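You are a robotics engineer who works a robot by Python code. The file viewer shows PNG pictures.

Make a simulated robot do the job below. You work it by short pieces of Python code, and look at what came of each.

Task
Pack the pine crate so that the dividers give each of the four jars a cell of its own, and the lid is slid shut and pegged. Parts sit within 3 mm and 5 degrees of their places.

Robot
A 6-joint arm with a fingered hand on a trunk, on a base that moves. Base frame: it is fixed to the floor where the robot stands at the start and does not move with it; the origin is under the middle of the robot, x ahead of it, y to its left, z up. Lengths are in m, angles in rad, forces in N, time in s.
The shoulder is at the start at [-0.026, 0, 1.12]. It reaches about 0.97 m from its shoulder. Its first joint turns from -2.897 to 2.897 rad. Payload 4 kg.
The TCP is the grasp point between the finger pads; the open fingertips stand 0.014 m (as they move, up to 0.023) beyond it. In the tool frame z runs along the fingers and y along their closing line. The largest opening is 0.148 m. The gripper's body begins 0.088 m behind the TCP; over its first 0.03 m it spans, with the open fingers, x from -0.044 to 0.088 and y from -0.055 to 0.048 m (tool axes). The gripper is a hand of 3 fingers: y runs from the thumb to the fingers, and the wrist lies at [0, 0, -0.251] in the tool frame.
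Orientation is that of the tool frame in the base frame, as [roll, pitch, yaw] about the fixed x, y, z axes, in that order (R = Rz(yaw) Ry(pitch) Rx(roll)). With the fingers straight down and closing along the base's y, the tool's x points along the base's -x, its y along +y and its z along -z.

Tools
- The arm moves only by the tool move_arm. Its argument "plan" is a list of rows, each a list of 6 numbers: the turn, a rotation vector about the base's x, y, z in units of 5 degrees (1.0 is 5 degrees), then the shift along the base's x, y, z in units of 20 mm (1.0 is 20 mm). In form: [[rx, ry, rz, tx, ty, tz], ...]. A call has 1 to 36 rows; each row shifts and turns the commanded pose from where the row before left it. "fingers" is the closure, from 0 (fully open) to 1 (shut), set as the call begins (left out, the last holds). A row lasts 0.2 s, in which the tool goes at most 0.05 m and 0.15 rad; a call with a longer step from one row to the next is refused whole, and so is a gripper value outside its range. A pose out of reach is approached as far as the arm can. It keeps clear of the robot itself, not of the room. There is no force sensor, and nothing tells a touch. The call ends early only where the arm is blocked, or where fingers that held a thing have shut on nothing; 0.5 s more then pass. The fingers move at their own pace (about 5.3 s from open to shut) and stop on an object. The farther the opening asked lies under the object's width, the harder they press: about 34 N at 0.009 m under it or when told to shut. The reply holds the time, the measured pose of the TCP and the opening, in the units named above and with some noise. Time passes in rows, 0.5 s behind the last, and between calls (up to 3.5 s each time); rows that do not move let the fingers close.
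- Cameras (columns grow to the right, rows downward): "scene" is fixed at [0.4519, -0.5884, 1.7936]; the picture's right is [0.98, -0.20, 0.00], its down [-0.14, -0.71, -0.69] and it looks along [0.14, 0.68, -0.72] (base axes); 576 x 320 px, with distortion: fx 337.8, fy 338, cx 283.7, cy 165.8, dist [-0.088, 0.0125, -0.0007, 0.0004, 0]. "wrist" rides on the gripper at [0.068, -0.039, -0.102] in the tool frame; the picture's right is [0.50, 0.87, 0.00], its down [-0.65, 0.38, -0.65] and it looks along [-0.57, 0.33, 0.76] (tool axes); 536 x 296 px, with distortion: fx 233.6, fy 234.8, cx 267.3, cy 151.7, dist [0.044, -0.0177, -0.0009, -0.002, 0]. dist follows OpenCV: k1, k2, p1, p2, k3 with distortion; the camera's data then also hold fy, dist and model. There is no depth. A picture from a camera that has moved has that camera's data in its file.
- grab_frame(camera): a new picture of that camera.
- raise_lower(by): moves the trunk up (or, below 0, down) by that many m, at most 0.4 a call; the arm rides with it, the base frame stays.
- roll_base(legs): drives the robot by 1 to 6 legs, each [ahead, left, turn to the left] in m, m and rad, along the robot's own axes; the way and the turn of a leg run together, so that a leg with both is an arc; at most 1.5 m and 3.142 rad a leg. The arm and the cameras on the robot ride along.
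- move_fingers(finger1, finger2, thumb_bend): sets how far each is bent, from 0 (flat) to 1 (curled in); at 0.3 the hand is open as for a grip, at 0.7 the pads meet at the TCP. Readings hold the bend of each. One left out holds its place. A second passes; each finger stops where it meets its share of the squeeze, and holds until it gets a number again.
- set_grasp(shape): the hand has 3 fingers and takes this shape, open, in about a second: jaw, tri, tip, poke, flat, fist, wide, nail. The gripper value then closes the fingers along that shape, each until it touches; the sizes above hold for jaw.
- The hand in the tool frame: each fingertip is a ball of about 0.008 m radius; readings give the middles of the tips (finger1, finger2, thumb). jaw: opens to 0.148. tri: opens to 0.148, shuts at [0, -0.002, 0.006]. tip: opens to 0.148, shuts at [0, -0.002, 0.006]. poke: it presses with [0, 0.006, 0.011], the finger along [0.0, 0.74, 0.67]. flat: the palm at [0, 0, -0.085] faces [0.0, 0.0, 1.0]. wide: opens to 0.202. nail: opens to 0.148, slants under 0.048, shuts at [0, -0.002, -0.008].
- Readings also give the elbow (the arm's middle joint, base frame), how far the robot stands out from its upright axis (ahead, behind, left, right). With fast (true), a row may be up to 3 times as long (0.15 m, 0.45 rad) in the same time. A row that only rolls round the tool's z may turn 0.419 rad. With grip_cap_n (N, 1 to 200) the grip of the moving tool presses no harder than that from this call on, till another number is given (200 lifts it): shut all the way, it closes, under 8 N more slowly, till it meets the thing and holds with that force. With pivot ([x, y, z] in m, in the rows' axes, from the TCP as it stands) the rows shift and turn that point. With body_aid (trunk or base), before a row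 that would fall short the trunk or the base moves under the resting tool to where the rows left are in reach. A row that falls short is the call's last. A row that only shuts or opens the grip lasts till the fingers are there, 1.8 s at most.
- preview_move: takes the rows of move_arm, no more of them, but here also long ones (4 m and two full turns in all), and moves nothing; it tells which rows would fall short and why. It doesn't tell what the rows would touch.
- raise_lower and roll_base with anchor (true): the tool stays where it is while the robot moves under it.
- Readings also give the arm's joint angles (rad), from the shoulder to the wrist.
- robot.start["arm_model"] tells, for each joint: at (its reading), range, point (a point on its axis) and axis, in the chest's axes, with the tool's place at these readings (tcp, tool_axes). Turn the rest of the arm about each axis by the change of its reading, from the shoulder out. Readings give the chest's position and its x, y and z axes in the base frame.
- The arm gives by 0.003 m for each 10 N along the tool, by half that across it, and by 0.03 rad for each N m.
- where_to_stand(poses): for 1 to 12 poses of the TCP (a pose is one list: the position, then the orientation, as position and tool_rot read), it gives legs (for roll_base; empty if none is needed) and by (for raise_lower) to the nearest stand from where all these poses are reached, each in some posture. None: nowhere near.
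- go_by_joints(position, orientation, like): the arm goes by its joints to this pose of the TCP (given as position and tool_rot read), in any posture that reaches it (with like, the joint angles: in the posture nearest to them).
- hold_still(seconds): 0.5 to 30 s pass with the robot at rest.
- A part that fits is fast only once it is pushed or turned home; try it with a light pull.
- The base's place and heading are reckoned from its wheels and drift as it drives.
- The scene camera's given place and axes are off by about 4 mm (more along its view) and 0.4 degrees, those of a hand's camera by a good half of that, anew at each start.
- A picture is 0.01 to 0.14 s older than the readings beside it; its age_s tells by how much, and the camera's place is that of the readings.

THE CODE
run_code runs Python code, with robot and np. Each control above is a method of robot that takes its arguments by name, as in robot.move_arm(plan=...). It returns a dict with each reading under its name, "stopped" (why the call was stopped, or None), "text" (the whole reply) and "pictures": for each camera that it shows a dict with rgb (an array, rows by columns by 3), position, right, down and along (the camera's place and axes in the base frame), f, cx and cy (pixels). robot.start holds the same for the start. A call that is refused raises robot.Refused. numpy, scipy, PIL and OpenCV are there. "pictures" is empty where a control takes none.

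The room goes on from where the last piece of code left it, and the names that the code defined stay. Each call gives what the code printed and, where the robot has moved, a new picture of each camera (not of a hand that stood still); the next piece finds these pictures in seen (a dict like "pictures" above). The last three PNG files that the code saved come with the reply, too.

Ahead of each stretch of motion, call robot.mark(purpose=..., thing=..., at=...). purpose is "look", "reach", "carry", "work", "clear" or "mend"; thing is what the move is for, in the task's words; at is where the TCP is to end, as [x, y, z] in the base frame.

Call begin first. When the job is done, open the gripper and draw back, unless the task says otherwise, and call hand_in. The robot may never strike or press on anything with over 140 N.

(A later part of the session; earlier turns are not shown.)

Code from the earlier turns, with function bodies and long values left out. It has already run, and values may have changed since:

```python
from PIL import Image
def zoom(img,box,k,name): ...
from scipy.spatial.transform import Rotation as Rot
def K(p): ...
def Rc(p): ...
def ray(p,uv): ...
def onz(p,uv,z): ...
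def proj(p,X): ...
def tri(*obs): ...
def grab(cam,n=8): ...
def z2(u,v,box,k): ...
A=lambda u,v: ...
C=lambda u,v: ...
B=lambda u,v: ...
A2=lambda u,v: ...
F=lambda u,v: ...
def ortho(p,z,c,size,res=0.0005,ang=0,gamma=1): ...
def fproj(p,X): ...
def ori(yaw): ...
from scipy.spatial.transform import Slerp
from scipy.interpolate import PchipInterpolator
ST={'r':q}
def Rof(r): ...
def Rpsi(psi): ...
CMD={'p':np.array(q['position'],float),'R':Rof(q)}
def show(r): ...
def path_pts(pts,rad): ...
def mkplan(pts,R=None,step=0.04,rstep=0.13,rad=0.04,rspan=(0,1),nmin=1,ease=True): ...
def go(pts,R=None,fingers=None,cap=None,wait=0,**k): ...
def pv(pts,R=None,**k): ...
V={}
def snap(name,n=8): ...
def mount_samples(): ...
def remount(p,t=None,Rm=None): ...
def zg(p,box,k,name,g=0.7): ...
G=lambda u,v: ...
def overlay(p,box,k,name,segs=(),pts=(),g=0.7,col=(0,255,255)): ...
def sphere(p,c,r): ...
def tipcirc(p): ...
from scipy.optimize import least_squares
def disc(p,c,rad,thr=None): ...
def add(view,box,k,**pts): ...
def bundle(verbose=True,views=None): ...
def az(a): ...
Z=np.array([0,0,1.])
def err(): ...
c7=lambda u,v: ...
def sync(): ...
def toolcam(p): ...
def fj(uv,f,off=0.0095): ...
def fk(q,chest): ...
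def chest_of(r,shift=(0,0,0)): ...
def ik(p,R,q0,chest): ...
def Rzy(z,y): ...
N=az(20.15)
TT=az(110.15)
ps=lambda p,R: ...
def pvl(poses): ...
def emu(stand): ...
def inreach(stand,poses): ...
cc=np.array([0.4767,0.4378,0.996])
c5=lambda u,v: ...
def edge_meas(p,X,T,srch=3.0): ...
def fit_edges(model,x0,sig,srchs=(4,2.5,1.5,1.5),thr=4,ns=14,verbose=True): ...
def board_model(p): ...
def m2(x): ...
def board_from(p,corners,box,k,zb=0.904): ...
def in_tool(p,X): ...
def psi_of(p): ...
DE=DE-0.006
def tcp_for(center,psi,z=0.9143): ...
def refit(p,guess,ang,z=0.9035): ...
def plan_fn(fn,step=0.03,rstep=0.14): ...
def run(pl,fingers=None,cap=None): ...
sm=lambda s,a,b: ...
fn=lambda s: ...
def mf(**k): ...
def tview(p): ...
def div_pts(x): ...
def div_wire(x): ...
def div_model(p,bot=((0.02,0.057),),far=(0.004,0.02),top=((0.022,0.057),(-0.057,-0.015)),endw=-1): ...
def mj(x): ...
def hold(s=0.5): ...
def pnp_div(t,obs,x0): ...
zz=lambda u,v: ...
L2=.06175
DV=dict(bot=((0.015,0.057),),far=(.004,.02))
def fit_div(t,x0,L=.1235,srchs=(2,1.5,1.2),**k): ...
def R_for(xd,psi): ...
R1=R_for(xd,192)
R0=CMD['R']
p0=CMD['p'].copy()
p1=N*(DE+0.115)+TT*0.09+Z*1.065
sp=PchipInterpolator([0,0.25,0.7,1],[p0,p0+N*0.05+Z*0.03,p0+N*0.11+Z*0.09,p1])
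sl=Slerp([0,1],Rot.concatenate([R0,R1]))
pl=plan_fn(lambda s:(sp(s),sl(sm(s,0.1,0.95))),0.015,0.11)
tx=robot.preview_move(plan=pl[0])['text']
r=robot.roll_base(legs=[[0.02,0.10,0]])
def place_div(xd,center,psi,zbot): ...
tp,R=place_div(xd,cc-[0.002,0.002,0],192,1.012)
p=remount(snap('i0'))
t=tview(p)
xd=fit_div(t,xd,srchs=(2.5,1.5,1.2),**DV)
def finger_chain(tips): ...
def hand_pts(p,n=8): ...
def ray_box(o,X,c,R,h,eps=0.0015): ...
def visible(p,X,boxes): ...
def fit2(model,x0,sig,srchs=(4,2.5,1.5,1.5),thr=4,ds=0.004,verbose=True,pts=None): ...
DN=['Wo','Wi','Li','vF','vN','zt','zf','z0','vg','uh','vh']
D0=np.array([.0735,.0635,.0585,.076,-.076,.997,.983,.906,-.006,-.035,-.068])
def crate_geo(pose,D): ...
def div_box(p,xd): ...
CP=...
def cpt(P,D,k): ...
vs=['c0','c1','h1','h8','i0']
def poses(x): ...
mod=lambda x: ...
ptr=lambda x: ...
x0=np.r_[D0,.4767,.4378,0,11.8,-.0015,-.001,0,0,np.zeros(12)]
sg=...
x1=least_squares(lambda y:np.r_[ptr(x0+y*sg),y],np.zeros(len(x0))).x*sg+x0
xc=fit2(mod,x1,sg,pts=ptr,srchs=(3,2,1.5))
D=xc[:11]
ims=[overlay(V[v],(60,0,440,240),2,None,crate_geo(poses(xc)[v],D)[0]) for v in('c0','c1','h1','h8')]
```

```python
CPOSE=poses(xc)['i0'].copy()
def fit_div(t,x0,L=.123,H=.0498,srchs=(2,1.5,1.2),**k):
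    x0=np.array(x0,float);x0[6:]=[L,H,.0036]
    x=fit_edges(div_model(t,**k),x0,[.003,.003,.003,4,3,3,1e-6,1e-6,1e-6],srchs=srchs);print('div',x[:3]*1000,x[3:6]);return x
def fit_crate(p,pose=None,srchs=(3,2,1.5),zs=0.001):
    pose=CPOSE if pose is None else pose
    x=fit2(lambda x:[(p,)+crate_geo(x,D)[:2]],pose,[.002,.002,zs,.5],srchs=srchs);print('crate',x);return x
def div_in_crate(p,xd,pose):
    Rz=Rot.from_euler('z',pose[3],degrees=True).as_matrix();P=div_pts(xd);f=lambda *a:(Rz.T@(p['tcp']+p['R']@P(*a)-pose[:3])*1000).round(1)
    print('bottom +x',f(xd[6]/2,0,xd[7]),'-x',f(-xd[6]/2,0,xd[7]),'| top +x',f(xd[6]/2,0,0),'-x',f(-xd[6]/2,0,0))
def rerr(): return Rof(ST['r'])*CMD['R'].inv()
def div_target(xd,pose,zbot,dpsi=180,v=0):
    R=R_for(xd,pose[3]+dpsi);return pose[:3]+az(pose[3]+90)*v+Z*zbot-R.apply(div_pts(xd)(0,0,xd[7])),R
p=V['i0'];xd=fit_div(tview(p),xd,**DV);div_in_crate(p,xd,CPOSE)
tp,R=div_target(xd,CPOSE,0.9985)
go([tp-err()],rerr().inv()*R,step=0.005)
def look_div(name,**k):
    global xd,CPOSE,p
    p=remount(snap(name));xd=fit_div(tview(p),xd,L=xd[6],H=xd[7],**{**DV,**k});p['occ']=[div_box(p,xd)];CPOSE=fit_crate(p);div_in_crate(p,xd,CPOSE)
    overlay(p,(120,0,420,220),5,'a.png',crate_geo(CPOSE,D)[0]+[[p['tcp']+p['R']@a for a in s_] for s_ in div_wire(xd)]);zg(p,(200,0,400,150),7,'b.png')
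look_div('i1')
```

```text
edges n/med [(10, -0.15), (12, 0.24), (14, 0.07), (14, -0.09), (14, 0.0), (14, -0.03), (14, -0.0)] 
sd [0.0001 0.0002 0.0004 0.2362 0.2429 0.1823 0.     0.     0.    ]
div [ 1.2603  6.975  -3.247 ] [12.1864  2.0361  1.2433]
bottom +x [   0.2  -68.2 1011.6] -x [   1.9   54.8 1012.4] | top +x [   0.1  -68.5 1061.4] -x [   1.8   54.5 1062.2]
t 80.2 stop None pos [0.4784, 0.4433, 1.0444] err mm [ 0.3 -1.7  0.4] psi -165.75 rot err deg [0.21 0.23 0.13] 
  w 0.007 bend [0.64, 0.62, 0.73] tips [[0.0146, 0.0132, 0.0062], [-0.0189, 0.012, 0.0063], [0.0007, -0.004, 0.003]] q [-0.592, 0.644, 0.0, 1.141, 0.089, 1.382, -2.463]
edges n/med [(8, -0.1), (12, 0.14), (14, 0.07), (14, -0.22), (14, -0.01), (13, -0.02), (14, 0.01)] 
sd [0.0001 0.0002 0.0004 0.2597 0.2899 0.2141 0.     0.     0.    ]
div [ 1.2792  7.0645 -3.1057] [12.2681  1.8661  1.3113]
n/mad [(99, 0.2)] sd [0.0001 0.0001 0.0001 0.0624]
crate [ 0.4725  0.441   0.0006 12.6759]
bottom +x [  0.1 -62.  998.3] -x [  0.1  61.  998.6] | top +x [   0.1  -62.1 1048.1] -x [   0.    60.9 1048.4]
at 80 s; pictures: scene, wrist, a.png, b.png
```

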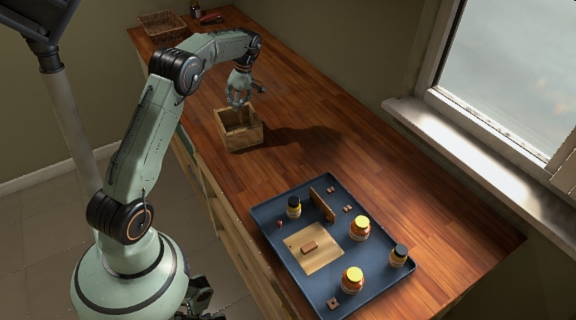

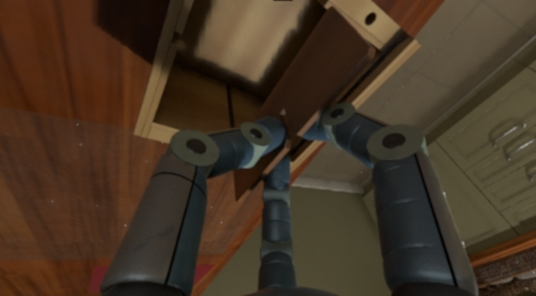

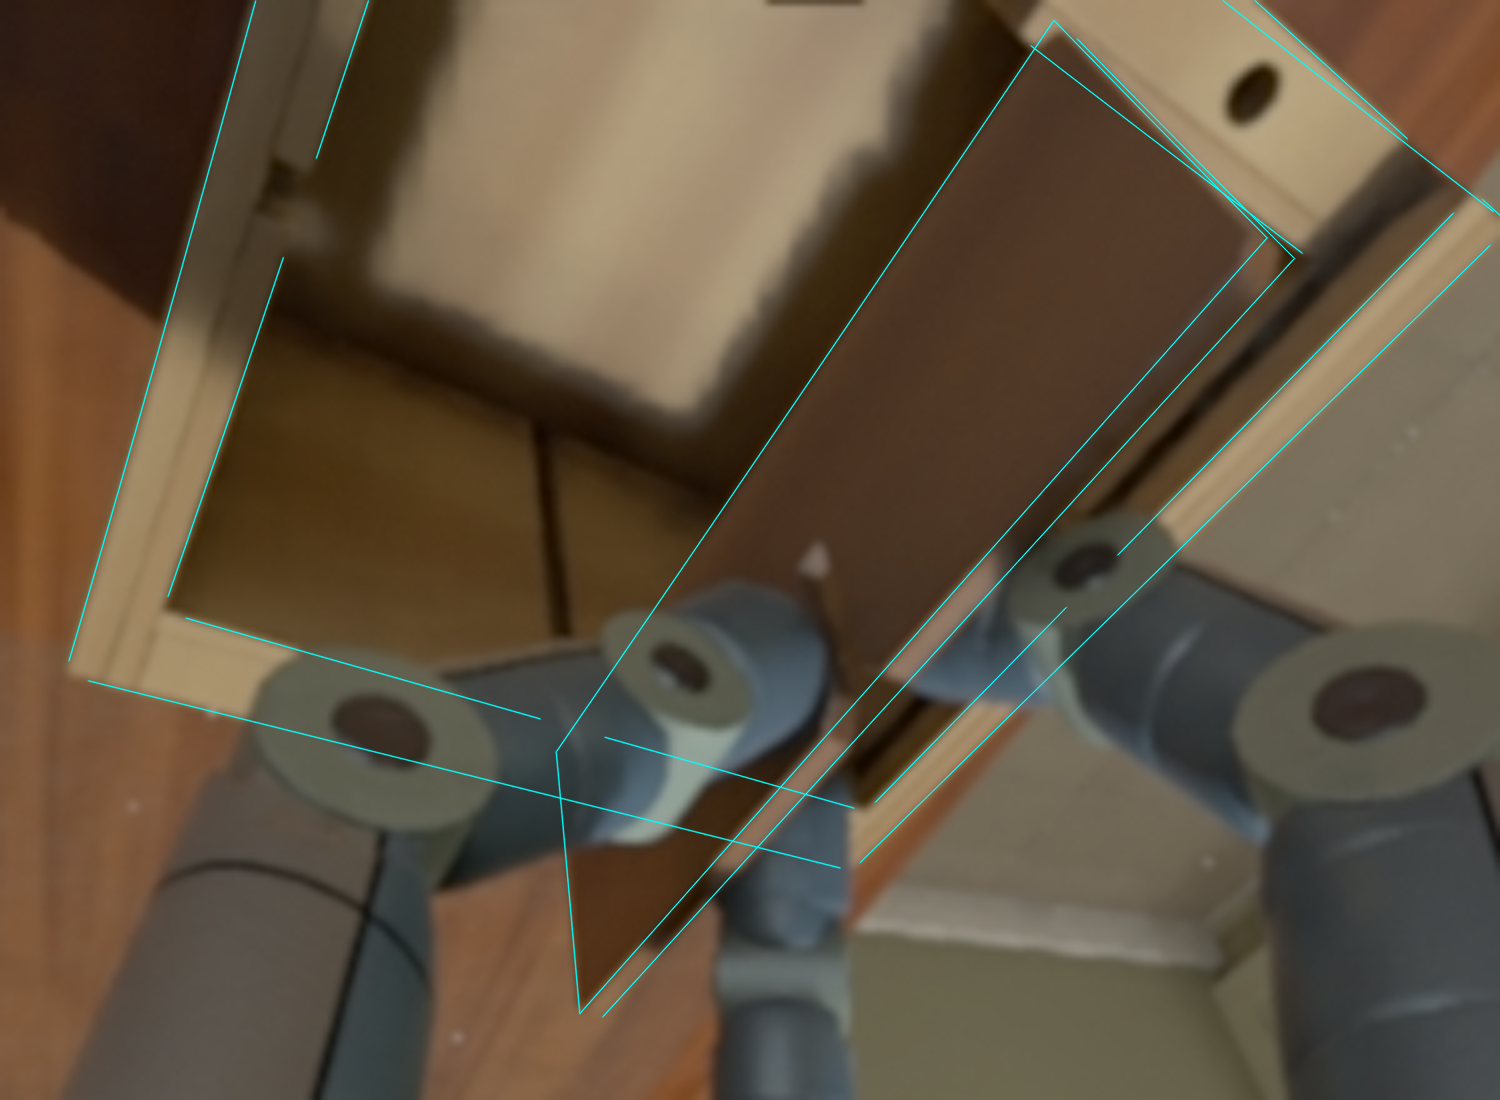

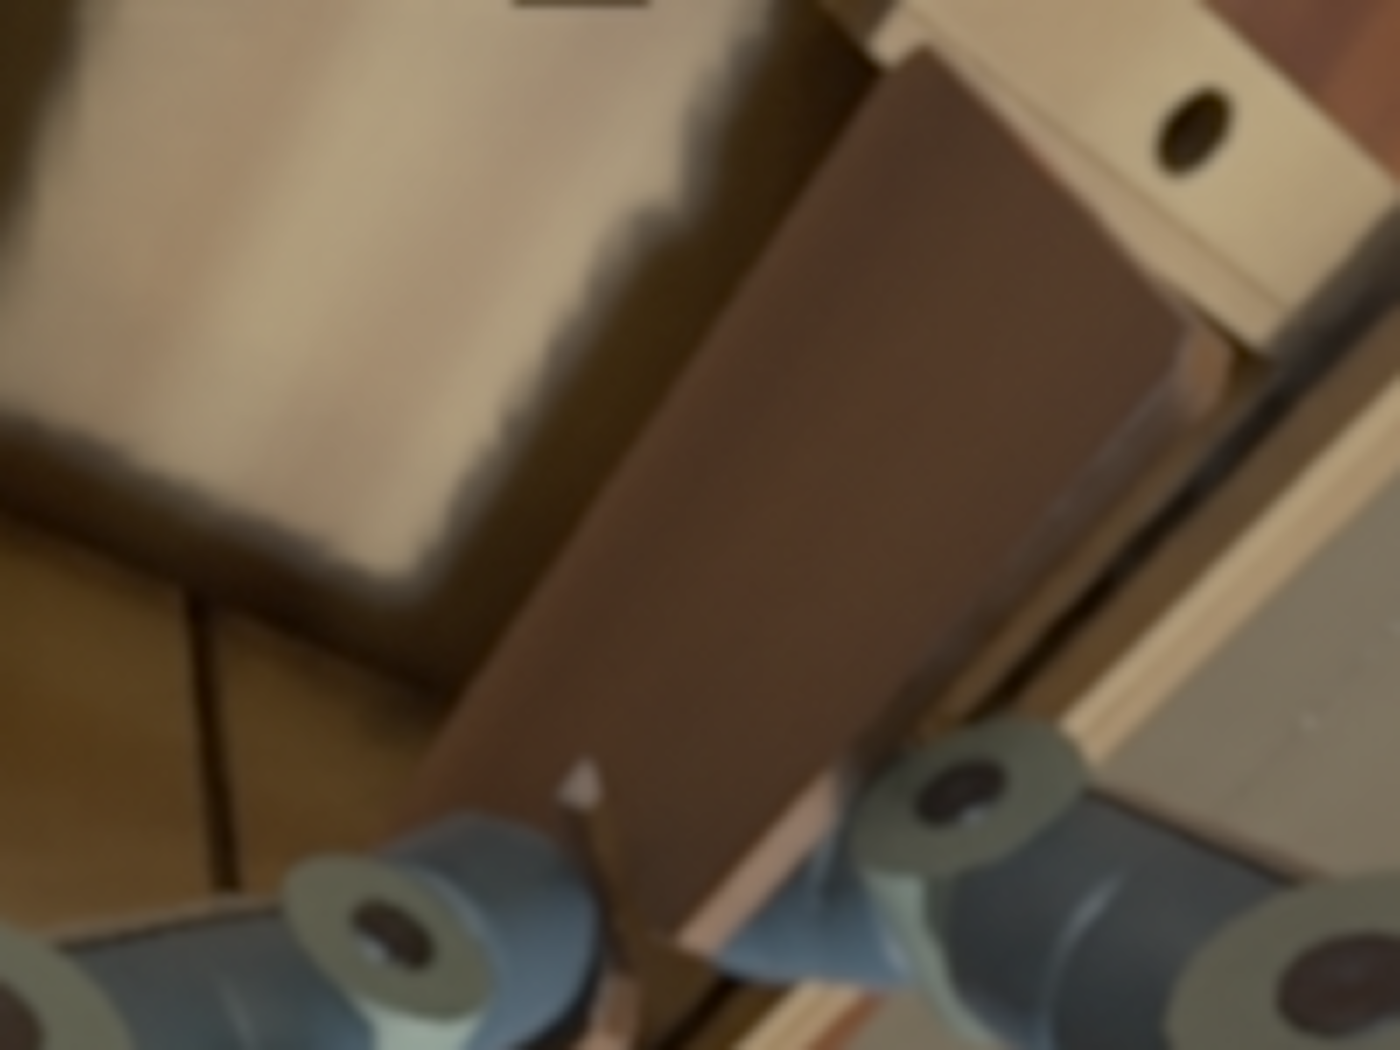

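```python
tp,R=div_target(xd,CPOSE,0.9865)
go([tp-err()],step=0.004)
look_div('i2')
```

```text
t 81.7 stop None pos [0.479, 0.4442, 1.0316] err mm [ 1.1 -1.4 -0.4] psi -165.75 rot err deg [0.21 0.23 0.13] 
  w 0.007 bend [0.64, 0.62, 0.73] tips [[0.0146, 0.0132, 0.0062], [-0.0189, 0.012, 0.0063], [0.0007, -0.004, 0.003]] q [-0.59, 0.656, 0.0, 1.155, 0.091, 1.354, -2.466]
edges n/med [(11, 0.01), (9, 0.11), (14, 0.0), (11, -0.0), (14, 0.0), (12, -0.04), (14, 0.0)] 
sd [0.0001 0.0003 0.0005 0.2813 0.3233 0.2331 0.     0.     0.    ]
div [ 1.1433  6.909  -3.3361] [12.0444  2.1193  1.144 ]
n/mad [(105, 0.17)] sd [0.0001 0.0001 0.0001 0.0598]
crate [ 0.4729  0.4411  0.0003 12.684 ]
bottom +x [  0.7 -61.3 986.3] -x [  0.3  61.7 986. ] | top +x [   0.9  -61.2 1036.1] -x [   0.4   61.8 1035.8]
at 82 s; pictures: scene, wrist, a.png, b.png
```

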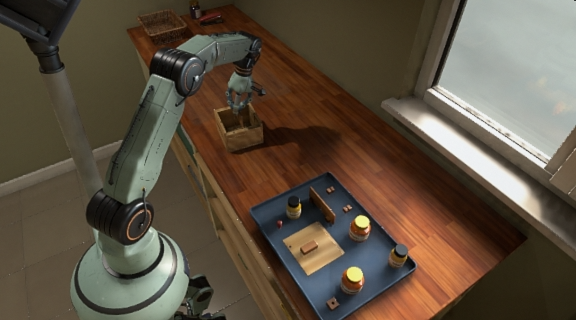

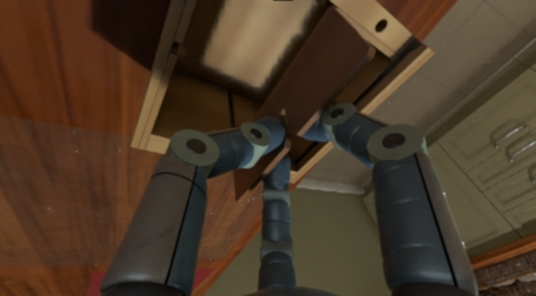

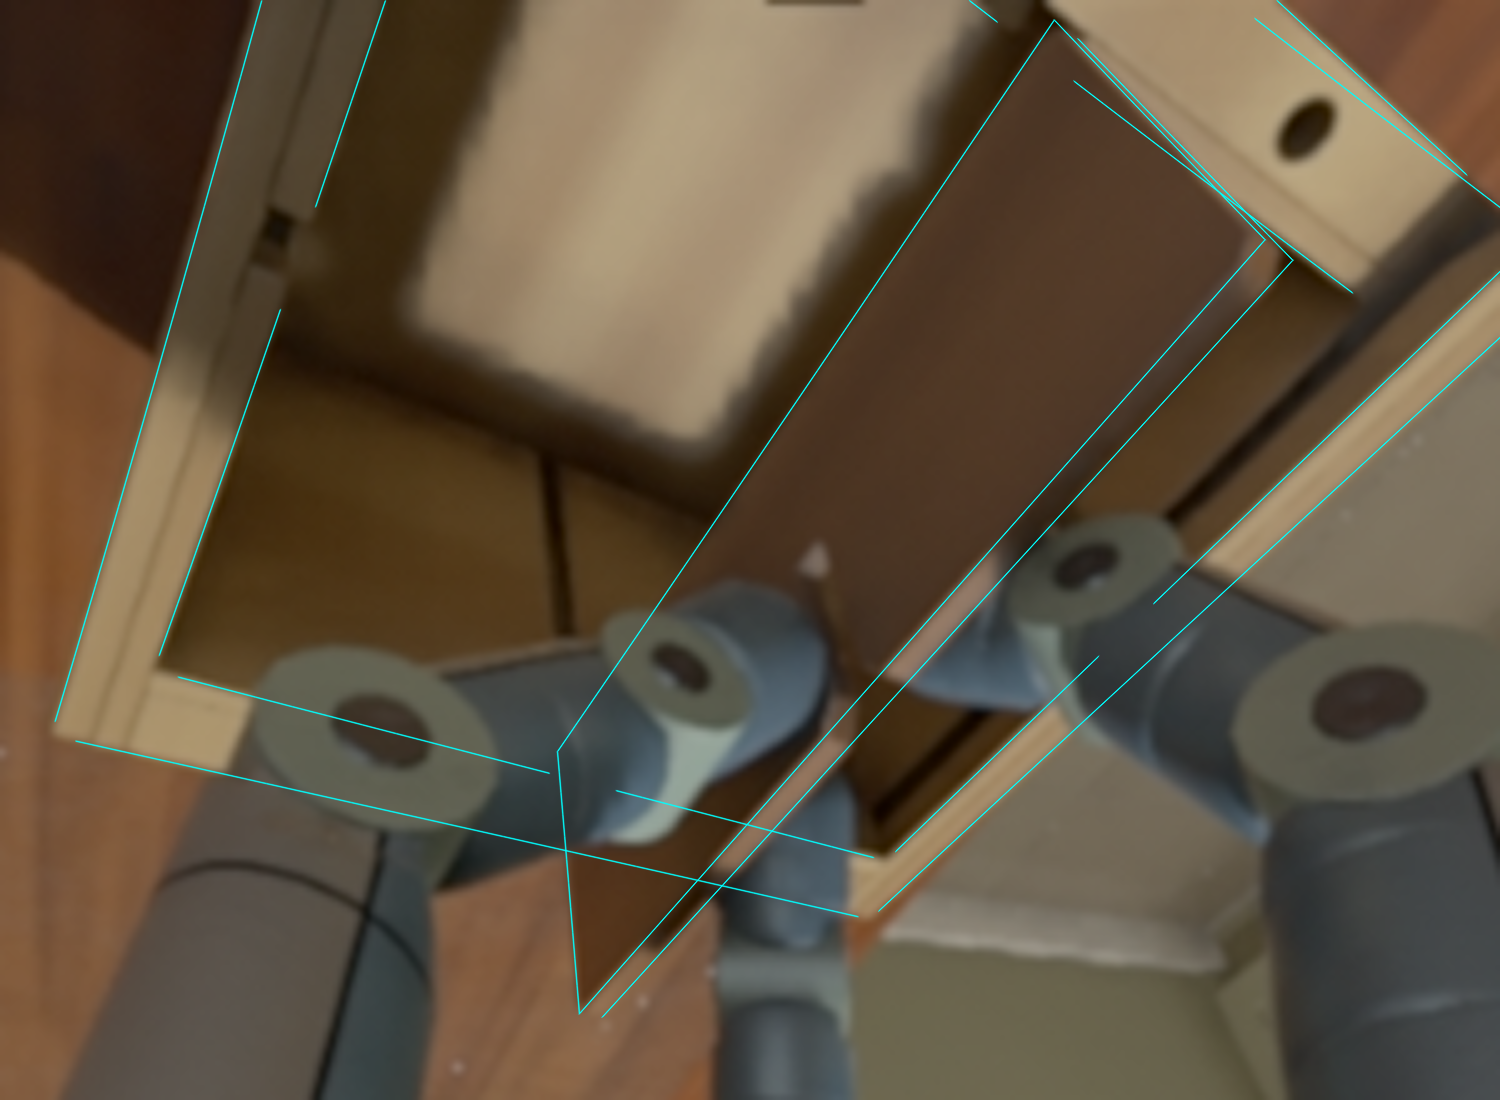

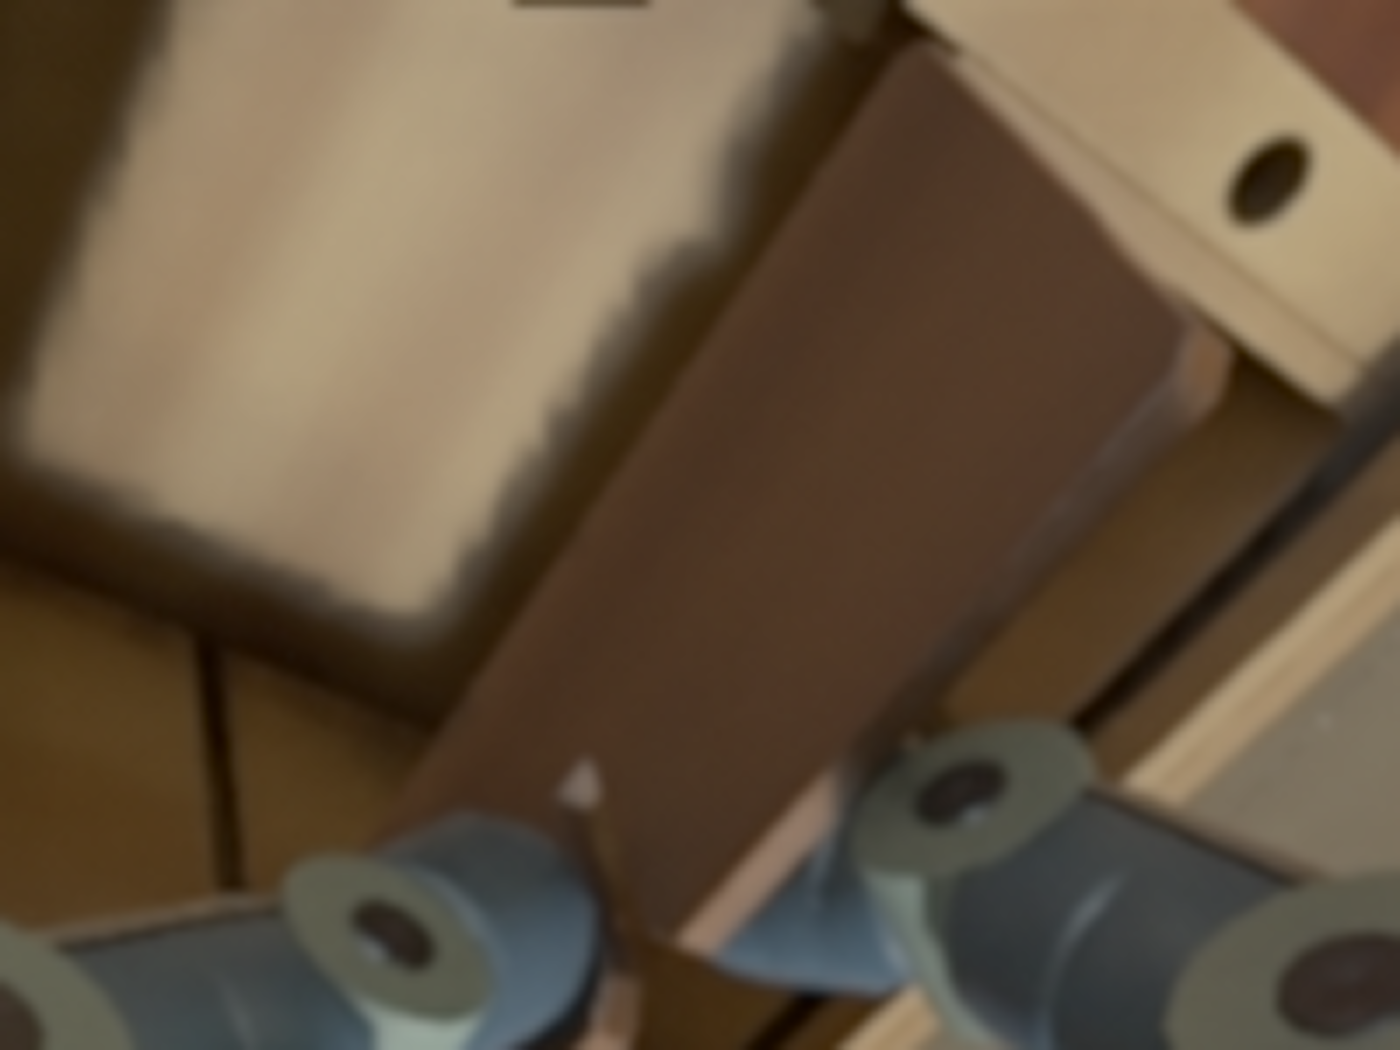

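```python
tp,R=div_target(xd,CPOSE,0.973)
go([tp-err()],step=0.003)
look_div('i3')
```

```text
t 83.4 stop None pos [0.4781, 0.4456, 1.0201] err mm [0.8 0.4 1.2] psi -165.75 rot err deg [0.21 0.23 0.13] 
  w 0.007 bend [0.64, 0.62, 0.73] tips [[0.0146, 0.0132, 0.0062], [-0.0189, 0.012, 0.0063], [0.0007, -0.004, 0.003]] q [-0.59, 0.665, 0.0, 1.175, 0.091, 1.326, -2.47]
edges n/med [(11, 0.03), (9, 0.11), (13, 0.04), (13, -0.06), (8, -0.01), (11, 0.08), (14, 0.0)] 
sd [0.0001 0.0003 0.0006 0.3147 0.3727 0.2585 0.     0.     0.    ]
div [ 1.0127  6.5741 -3.9326] [11.2776  2.5568  1.0404]
n/mad [(112, 0.1)] sd [0.     0.0001 0.0001 0.0577]
crate [ 0.4728  0.4423  0.0012 12.7207]
bottom +x [ -0.1 -61.2 974.8] -x [ -0.8  61.8 973.7] | top +x [   0.7  -60.7 1024.6] -x [   0.    62.3 1023.5]
at 83 s; pictures: scene, wrist, a.png, b.png
```

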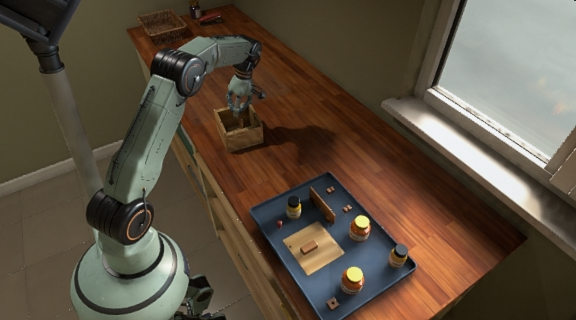

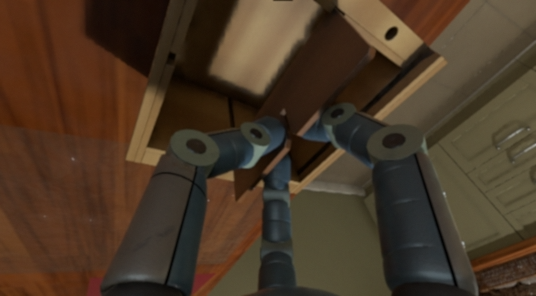

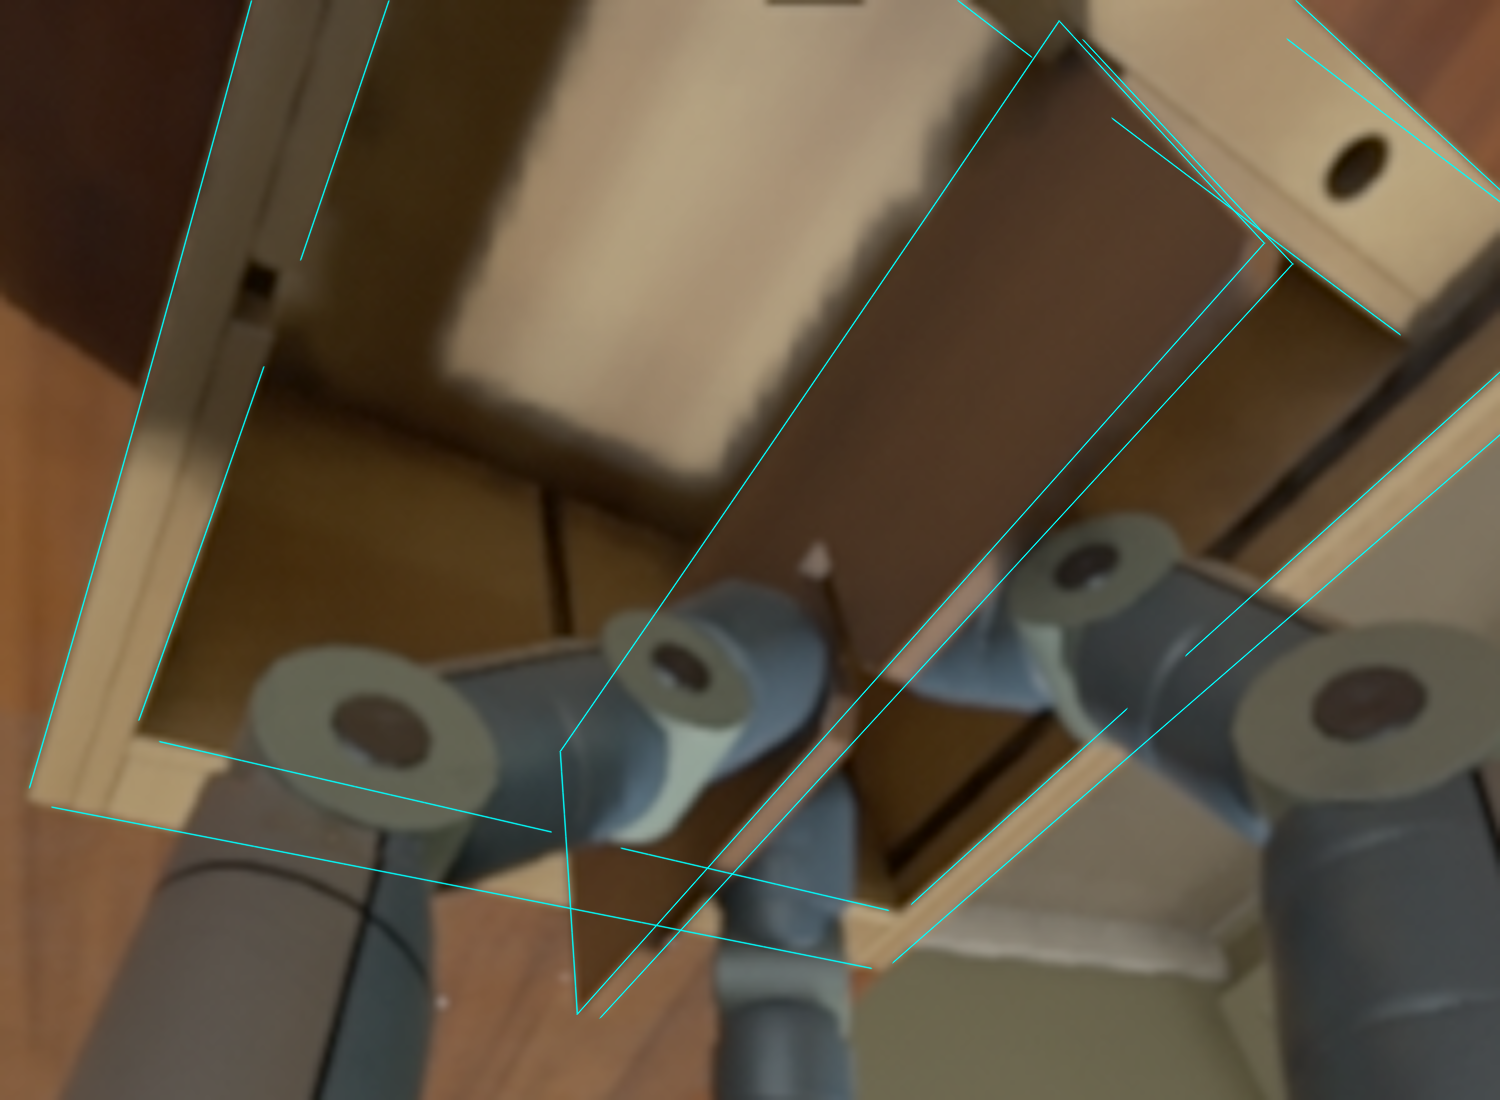

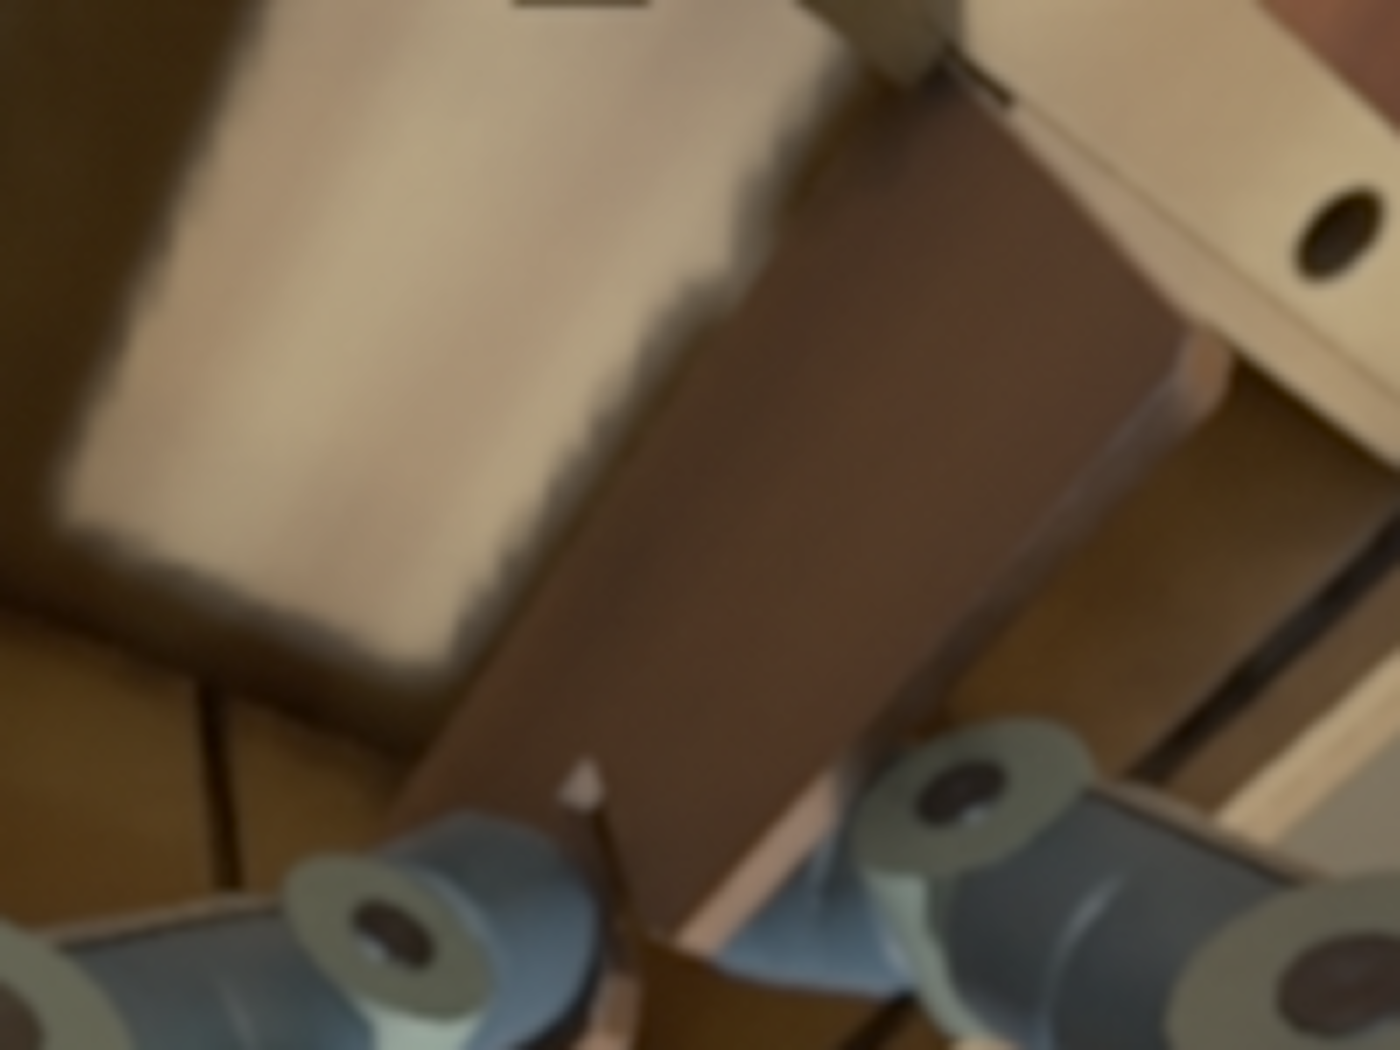

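```python
def clearance(tcp,R,tips,pose=None,extra=()):
    pose=CPOSE if pose is None else pose
    C=finger_chain(tips);rad=[.0085,.0105,.012,.012];P=np.concatenate([np.linspace(c[i],c[i+1],10) for c in C for i in range(3)]);rr=np.concatenate([np.linspace(rad[i],rad[i+1],10) for c in C for i in range(3)])
    P=np.vstack([P,[.068,-.039,-.108]]);rr=np.r_[rr,.022]
    X=tcp+R.apply(P);d=np.full(len(X),9.)
    for c,Rb,h in crate_geo(pose,D)[1]+list(extra):
        q_=np.abs((X-c)@Rb)-h-0.0003;d=np.minimum(d,np.linalg.norm(np.maximum(q_,0),axis=1)+np.minimum(q_.max(1),0)-rr)
    return np.r_[d[:90].reshape(3,30).min(1),d[90]]
for dz in(0.03,0.04,0.05,0.06,0.066): print(dz,(clearance(p['tcp']-Z*dz,Rof(ST['r']),p['tips'])*1000).round(1))
go([CMD['p']-Z*0.024],step=0.004)
DV=dict(bot=((0.015,0.05),),far=(.003,.012))
look_div('i4')
```

```text
0.03 [29.2 18.5 14.9 66.4]
0.04 [23.9 14.2  7.2 56.4]
0.05 [18.6  9.9  1.2 46.4]
0.06 [13.4  5.5 -0.8 36.4]
0.066 [10.2  2.9 -2.  30.4]
t 85.4 stop None pos [0.4787, 0.4438, 0.9945] err mm [ 1.4 -1.4 -0.4] psi -165.75 rot err deg [0.21 0.23 0.13] 
  w 0.0069 bend [0.64, 0.62, 0.73] tips [[0.0146, 0.0132, 0.0062], [-0.0189, 0.012, 0.0063], [0.0007, -0.004, 0.003]] q [-0.586, 0.688, 0.0, 1.208, 0.093, 1.274, -2.478]
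edges n/med [(14, -0.11), (10, 0.04), (13, 0.29), (12, -0.21), (14, -0.01), (7, 0.06), (9, 0.09)] 
sd [0.0001 0.0003 0.0005 0.2771 0.3418 0.2494 0.     0.     0.    ]
div [ 0.8736  7.115  -3.3468] [11.4097  1.5024  2.0395]
n/mad [(140, 0.2)] sd [0.     0.0001 0.0001 0.0538]
crate [ 0.473   0.4413  0.     12.7577]
bottom +x [ -1.7 -61.1 949. ] -x [  0.   61.9 949.9] | top +x [ -1.  -61.5 998.8] -x [  0.7  61.5 999.7]
at 85 s; pictures: scene, wrist, a.png, b.png
```

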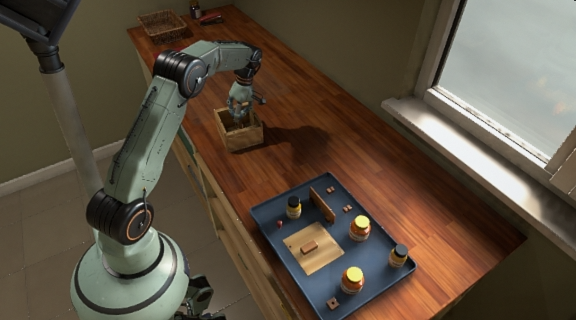

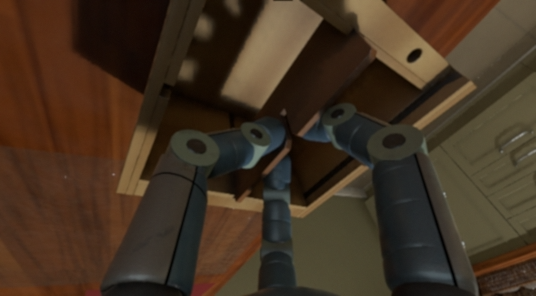

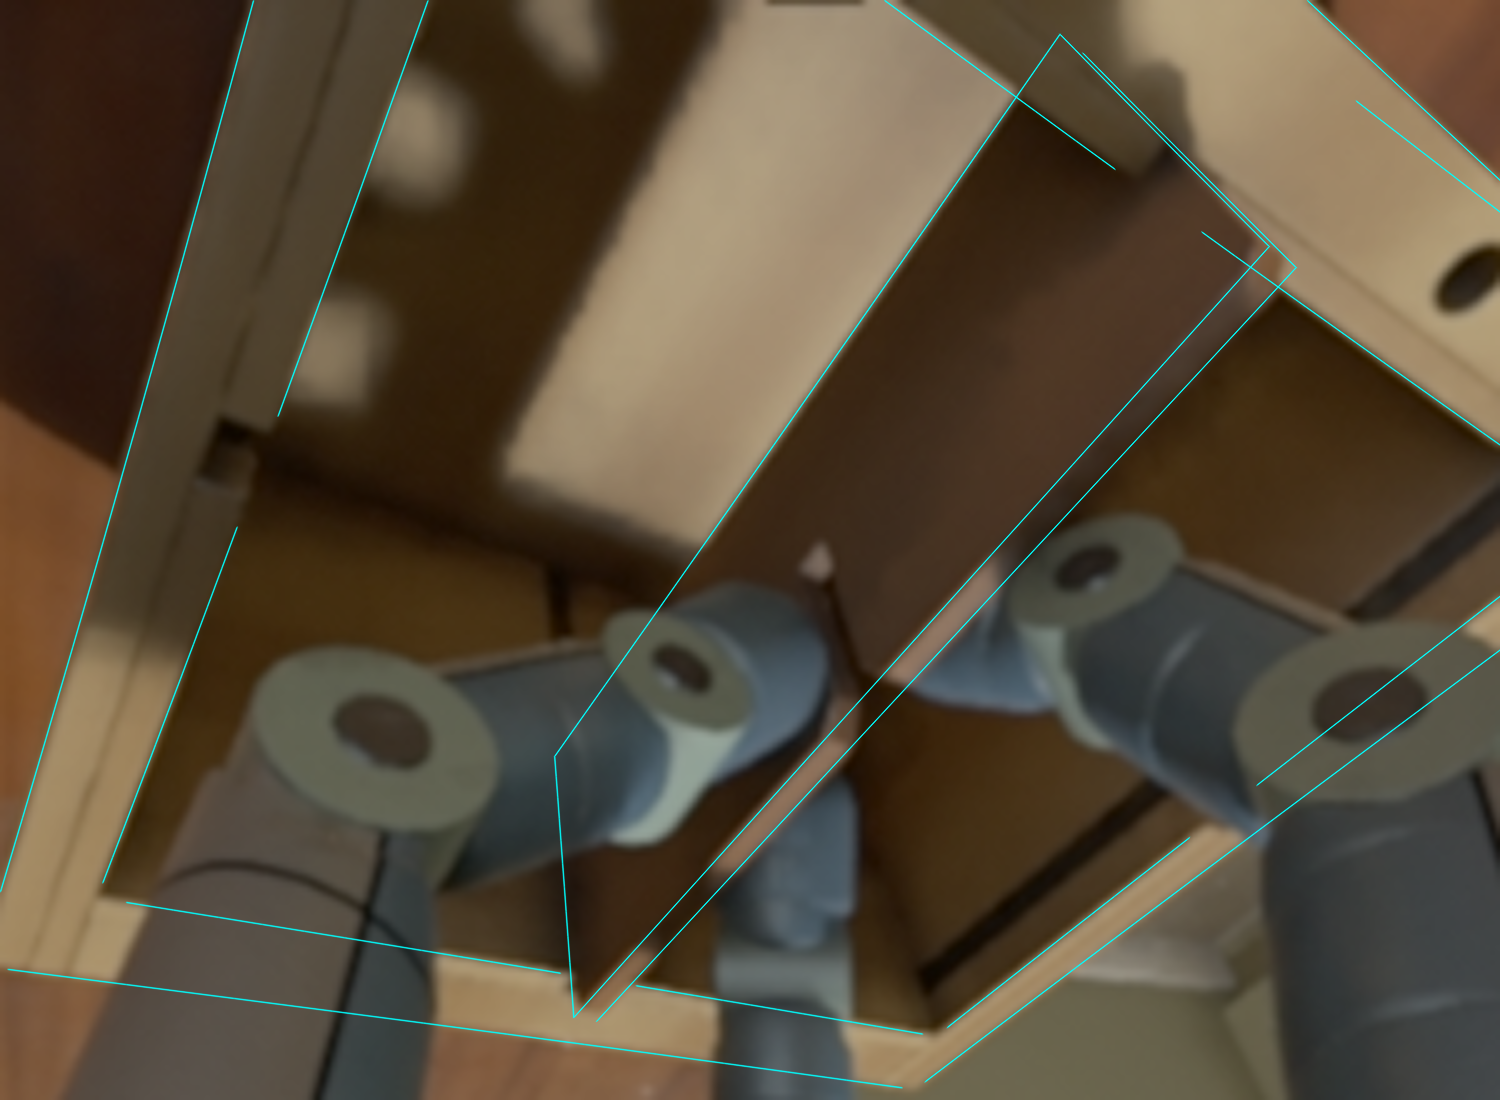

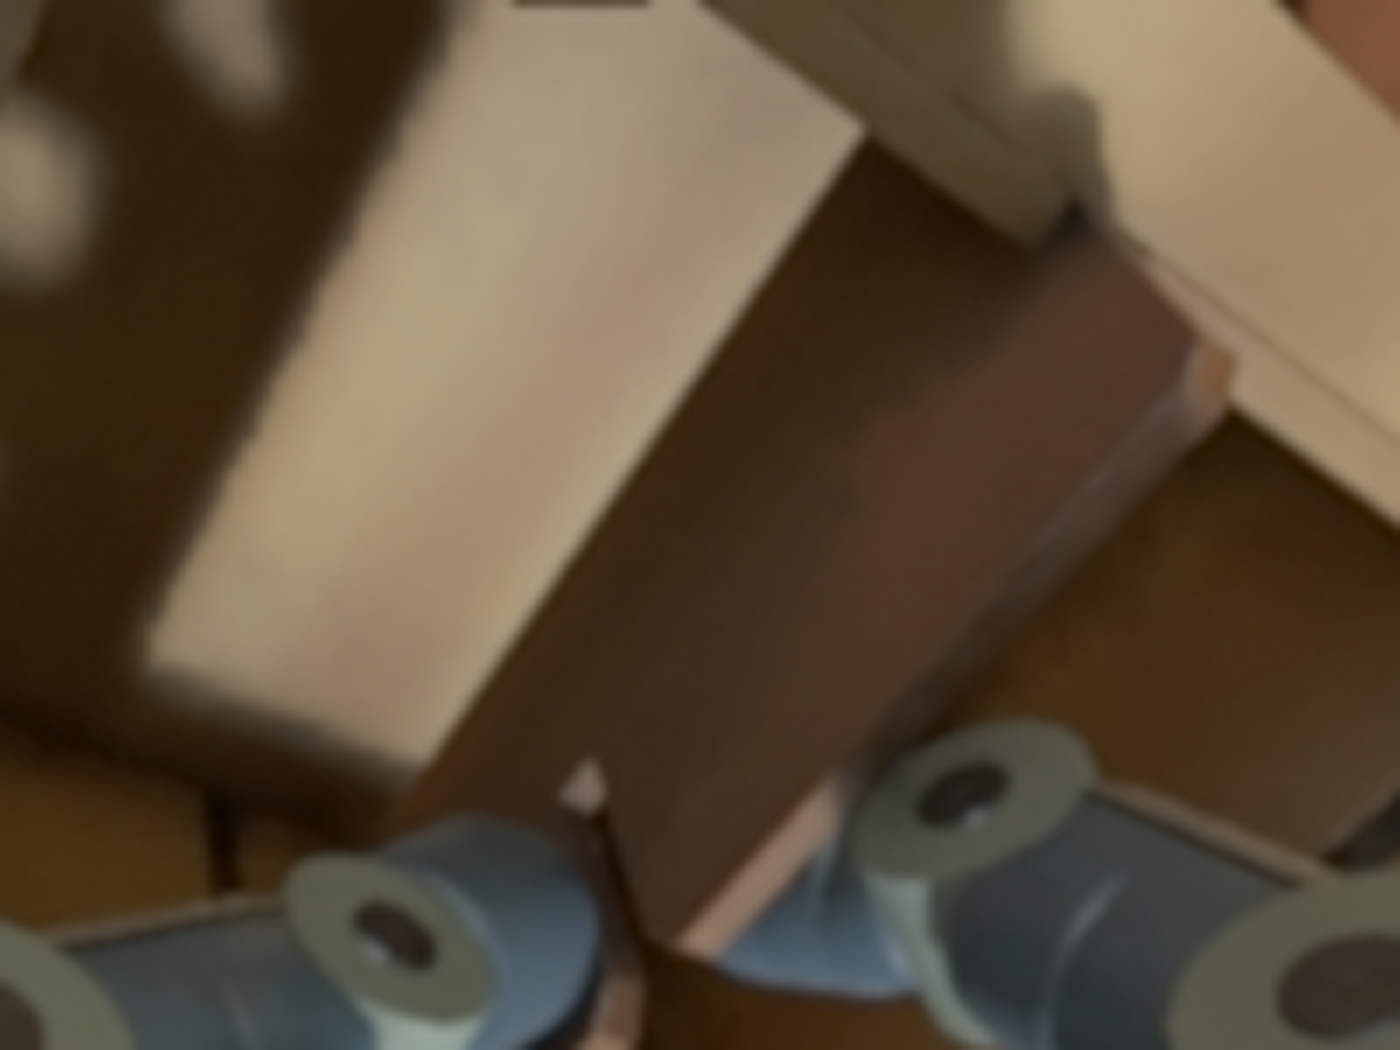

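```python
pin=np.array([0,0.005,0.005]);R0=CMD['R'];R1=R0*Rot.from_euler('x',8,degrees=True);p0=CMD['p'].copy();pw=p0+R0.apply(pin)
print(R1.apply([0,0,1]))
p1=pw-Z*0.036-R1.apply(pin);print(clearance(p1+err()-Z*.005,R1,p['tips'])*1000)
go([p1],R1,step=0.004,rspan=(0,0.8))
p=remount(snap('i5'));CPOSE=fit_crate(p)
def cw(pose=None): return crate_geo(CPOSE if pose is None else pose,D)[2]
P=cw()
x_=xd.copy();x_[3]-=8;x_[1]-=0.001
xd=fit_div(tview(p),x_,srchs=(4,2,1.5),**DV);div_in_crate(p,xd,CPOSE)
overlay(p,(90,0,450,270),4,'a.png',crate_geo(CPOSE,D)[0]+[[p['tcp']+p['R']@a for a in s_] for s_ in div_wire(xd)],g=.55);
```

```text
[-0.0756  0.0149 -0.997 ]
[ 8.9476  3.0216  5.5697 40.6906]
t 87.9 stop None pos [0.4777, 0.444, 0.9609] err mm [ 1.  -1.   1.2] psi -166.24 rot err deg [-0.05  0.08 -0.04] 
  w 0.0069 bend [0.64, 0.62, 0.73] tips [[0.0146, 0.0132, 0.0062], [-0.0183, 0.0123, 0.0068], [0.0007, -0.004, 0.003]] q [-0.623, 0.651, 0.0, 1.374, -0.009, 1.037, -2.402]
n/mad [(148, 0.18)] sd [0.     0.     0.     0.0362]
crate [ 0.4728  0.4408  0.001  12.4859]
edges n/med [(7, 0.1), (7, -0.23), (12, 0.15), (13, -0.21), (14, -0.0), (8, 0.06), (1, -0.24)] 
sd [0.0002 0.0004 0.0008 0.2763 0.3799 0.2327 0.     0.     0.    ]
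div [ 0.3423  6.5049 -2.4665] [4.4945 2.271  1.0302]
bottom +x [ -0.3 -60.4 913.6] -x [ -0.7  62.6 912.6] | top +x [ -0.6 -60.  963.4] -x [ -1.   63.  962.4]
at 88 s; pictures: scene, wrist, a.png
```

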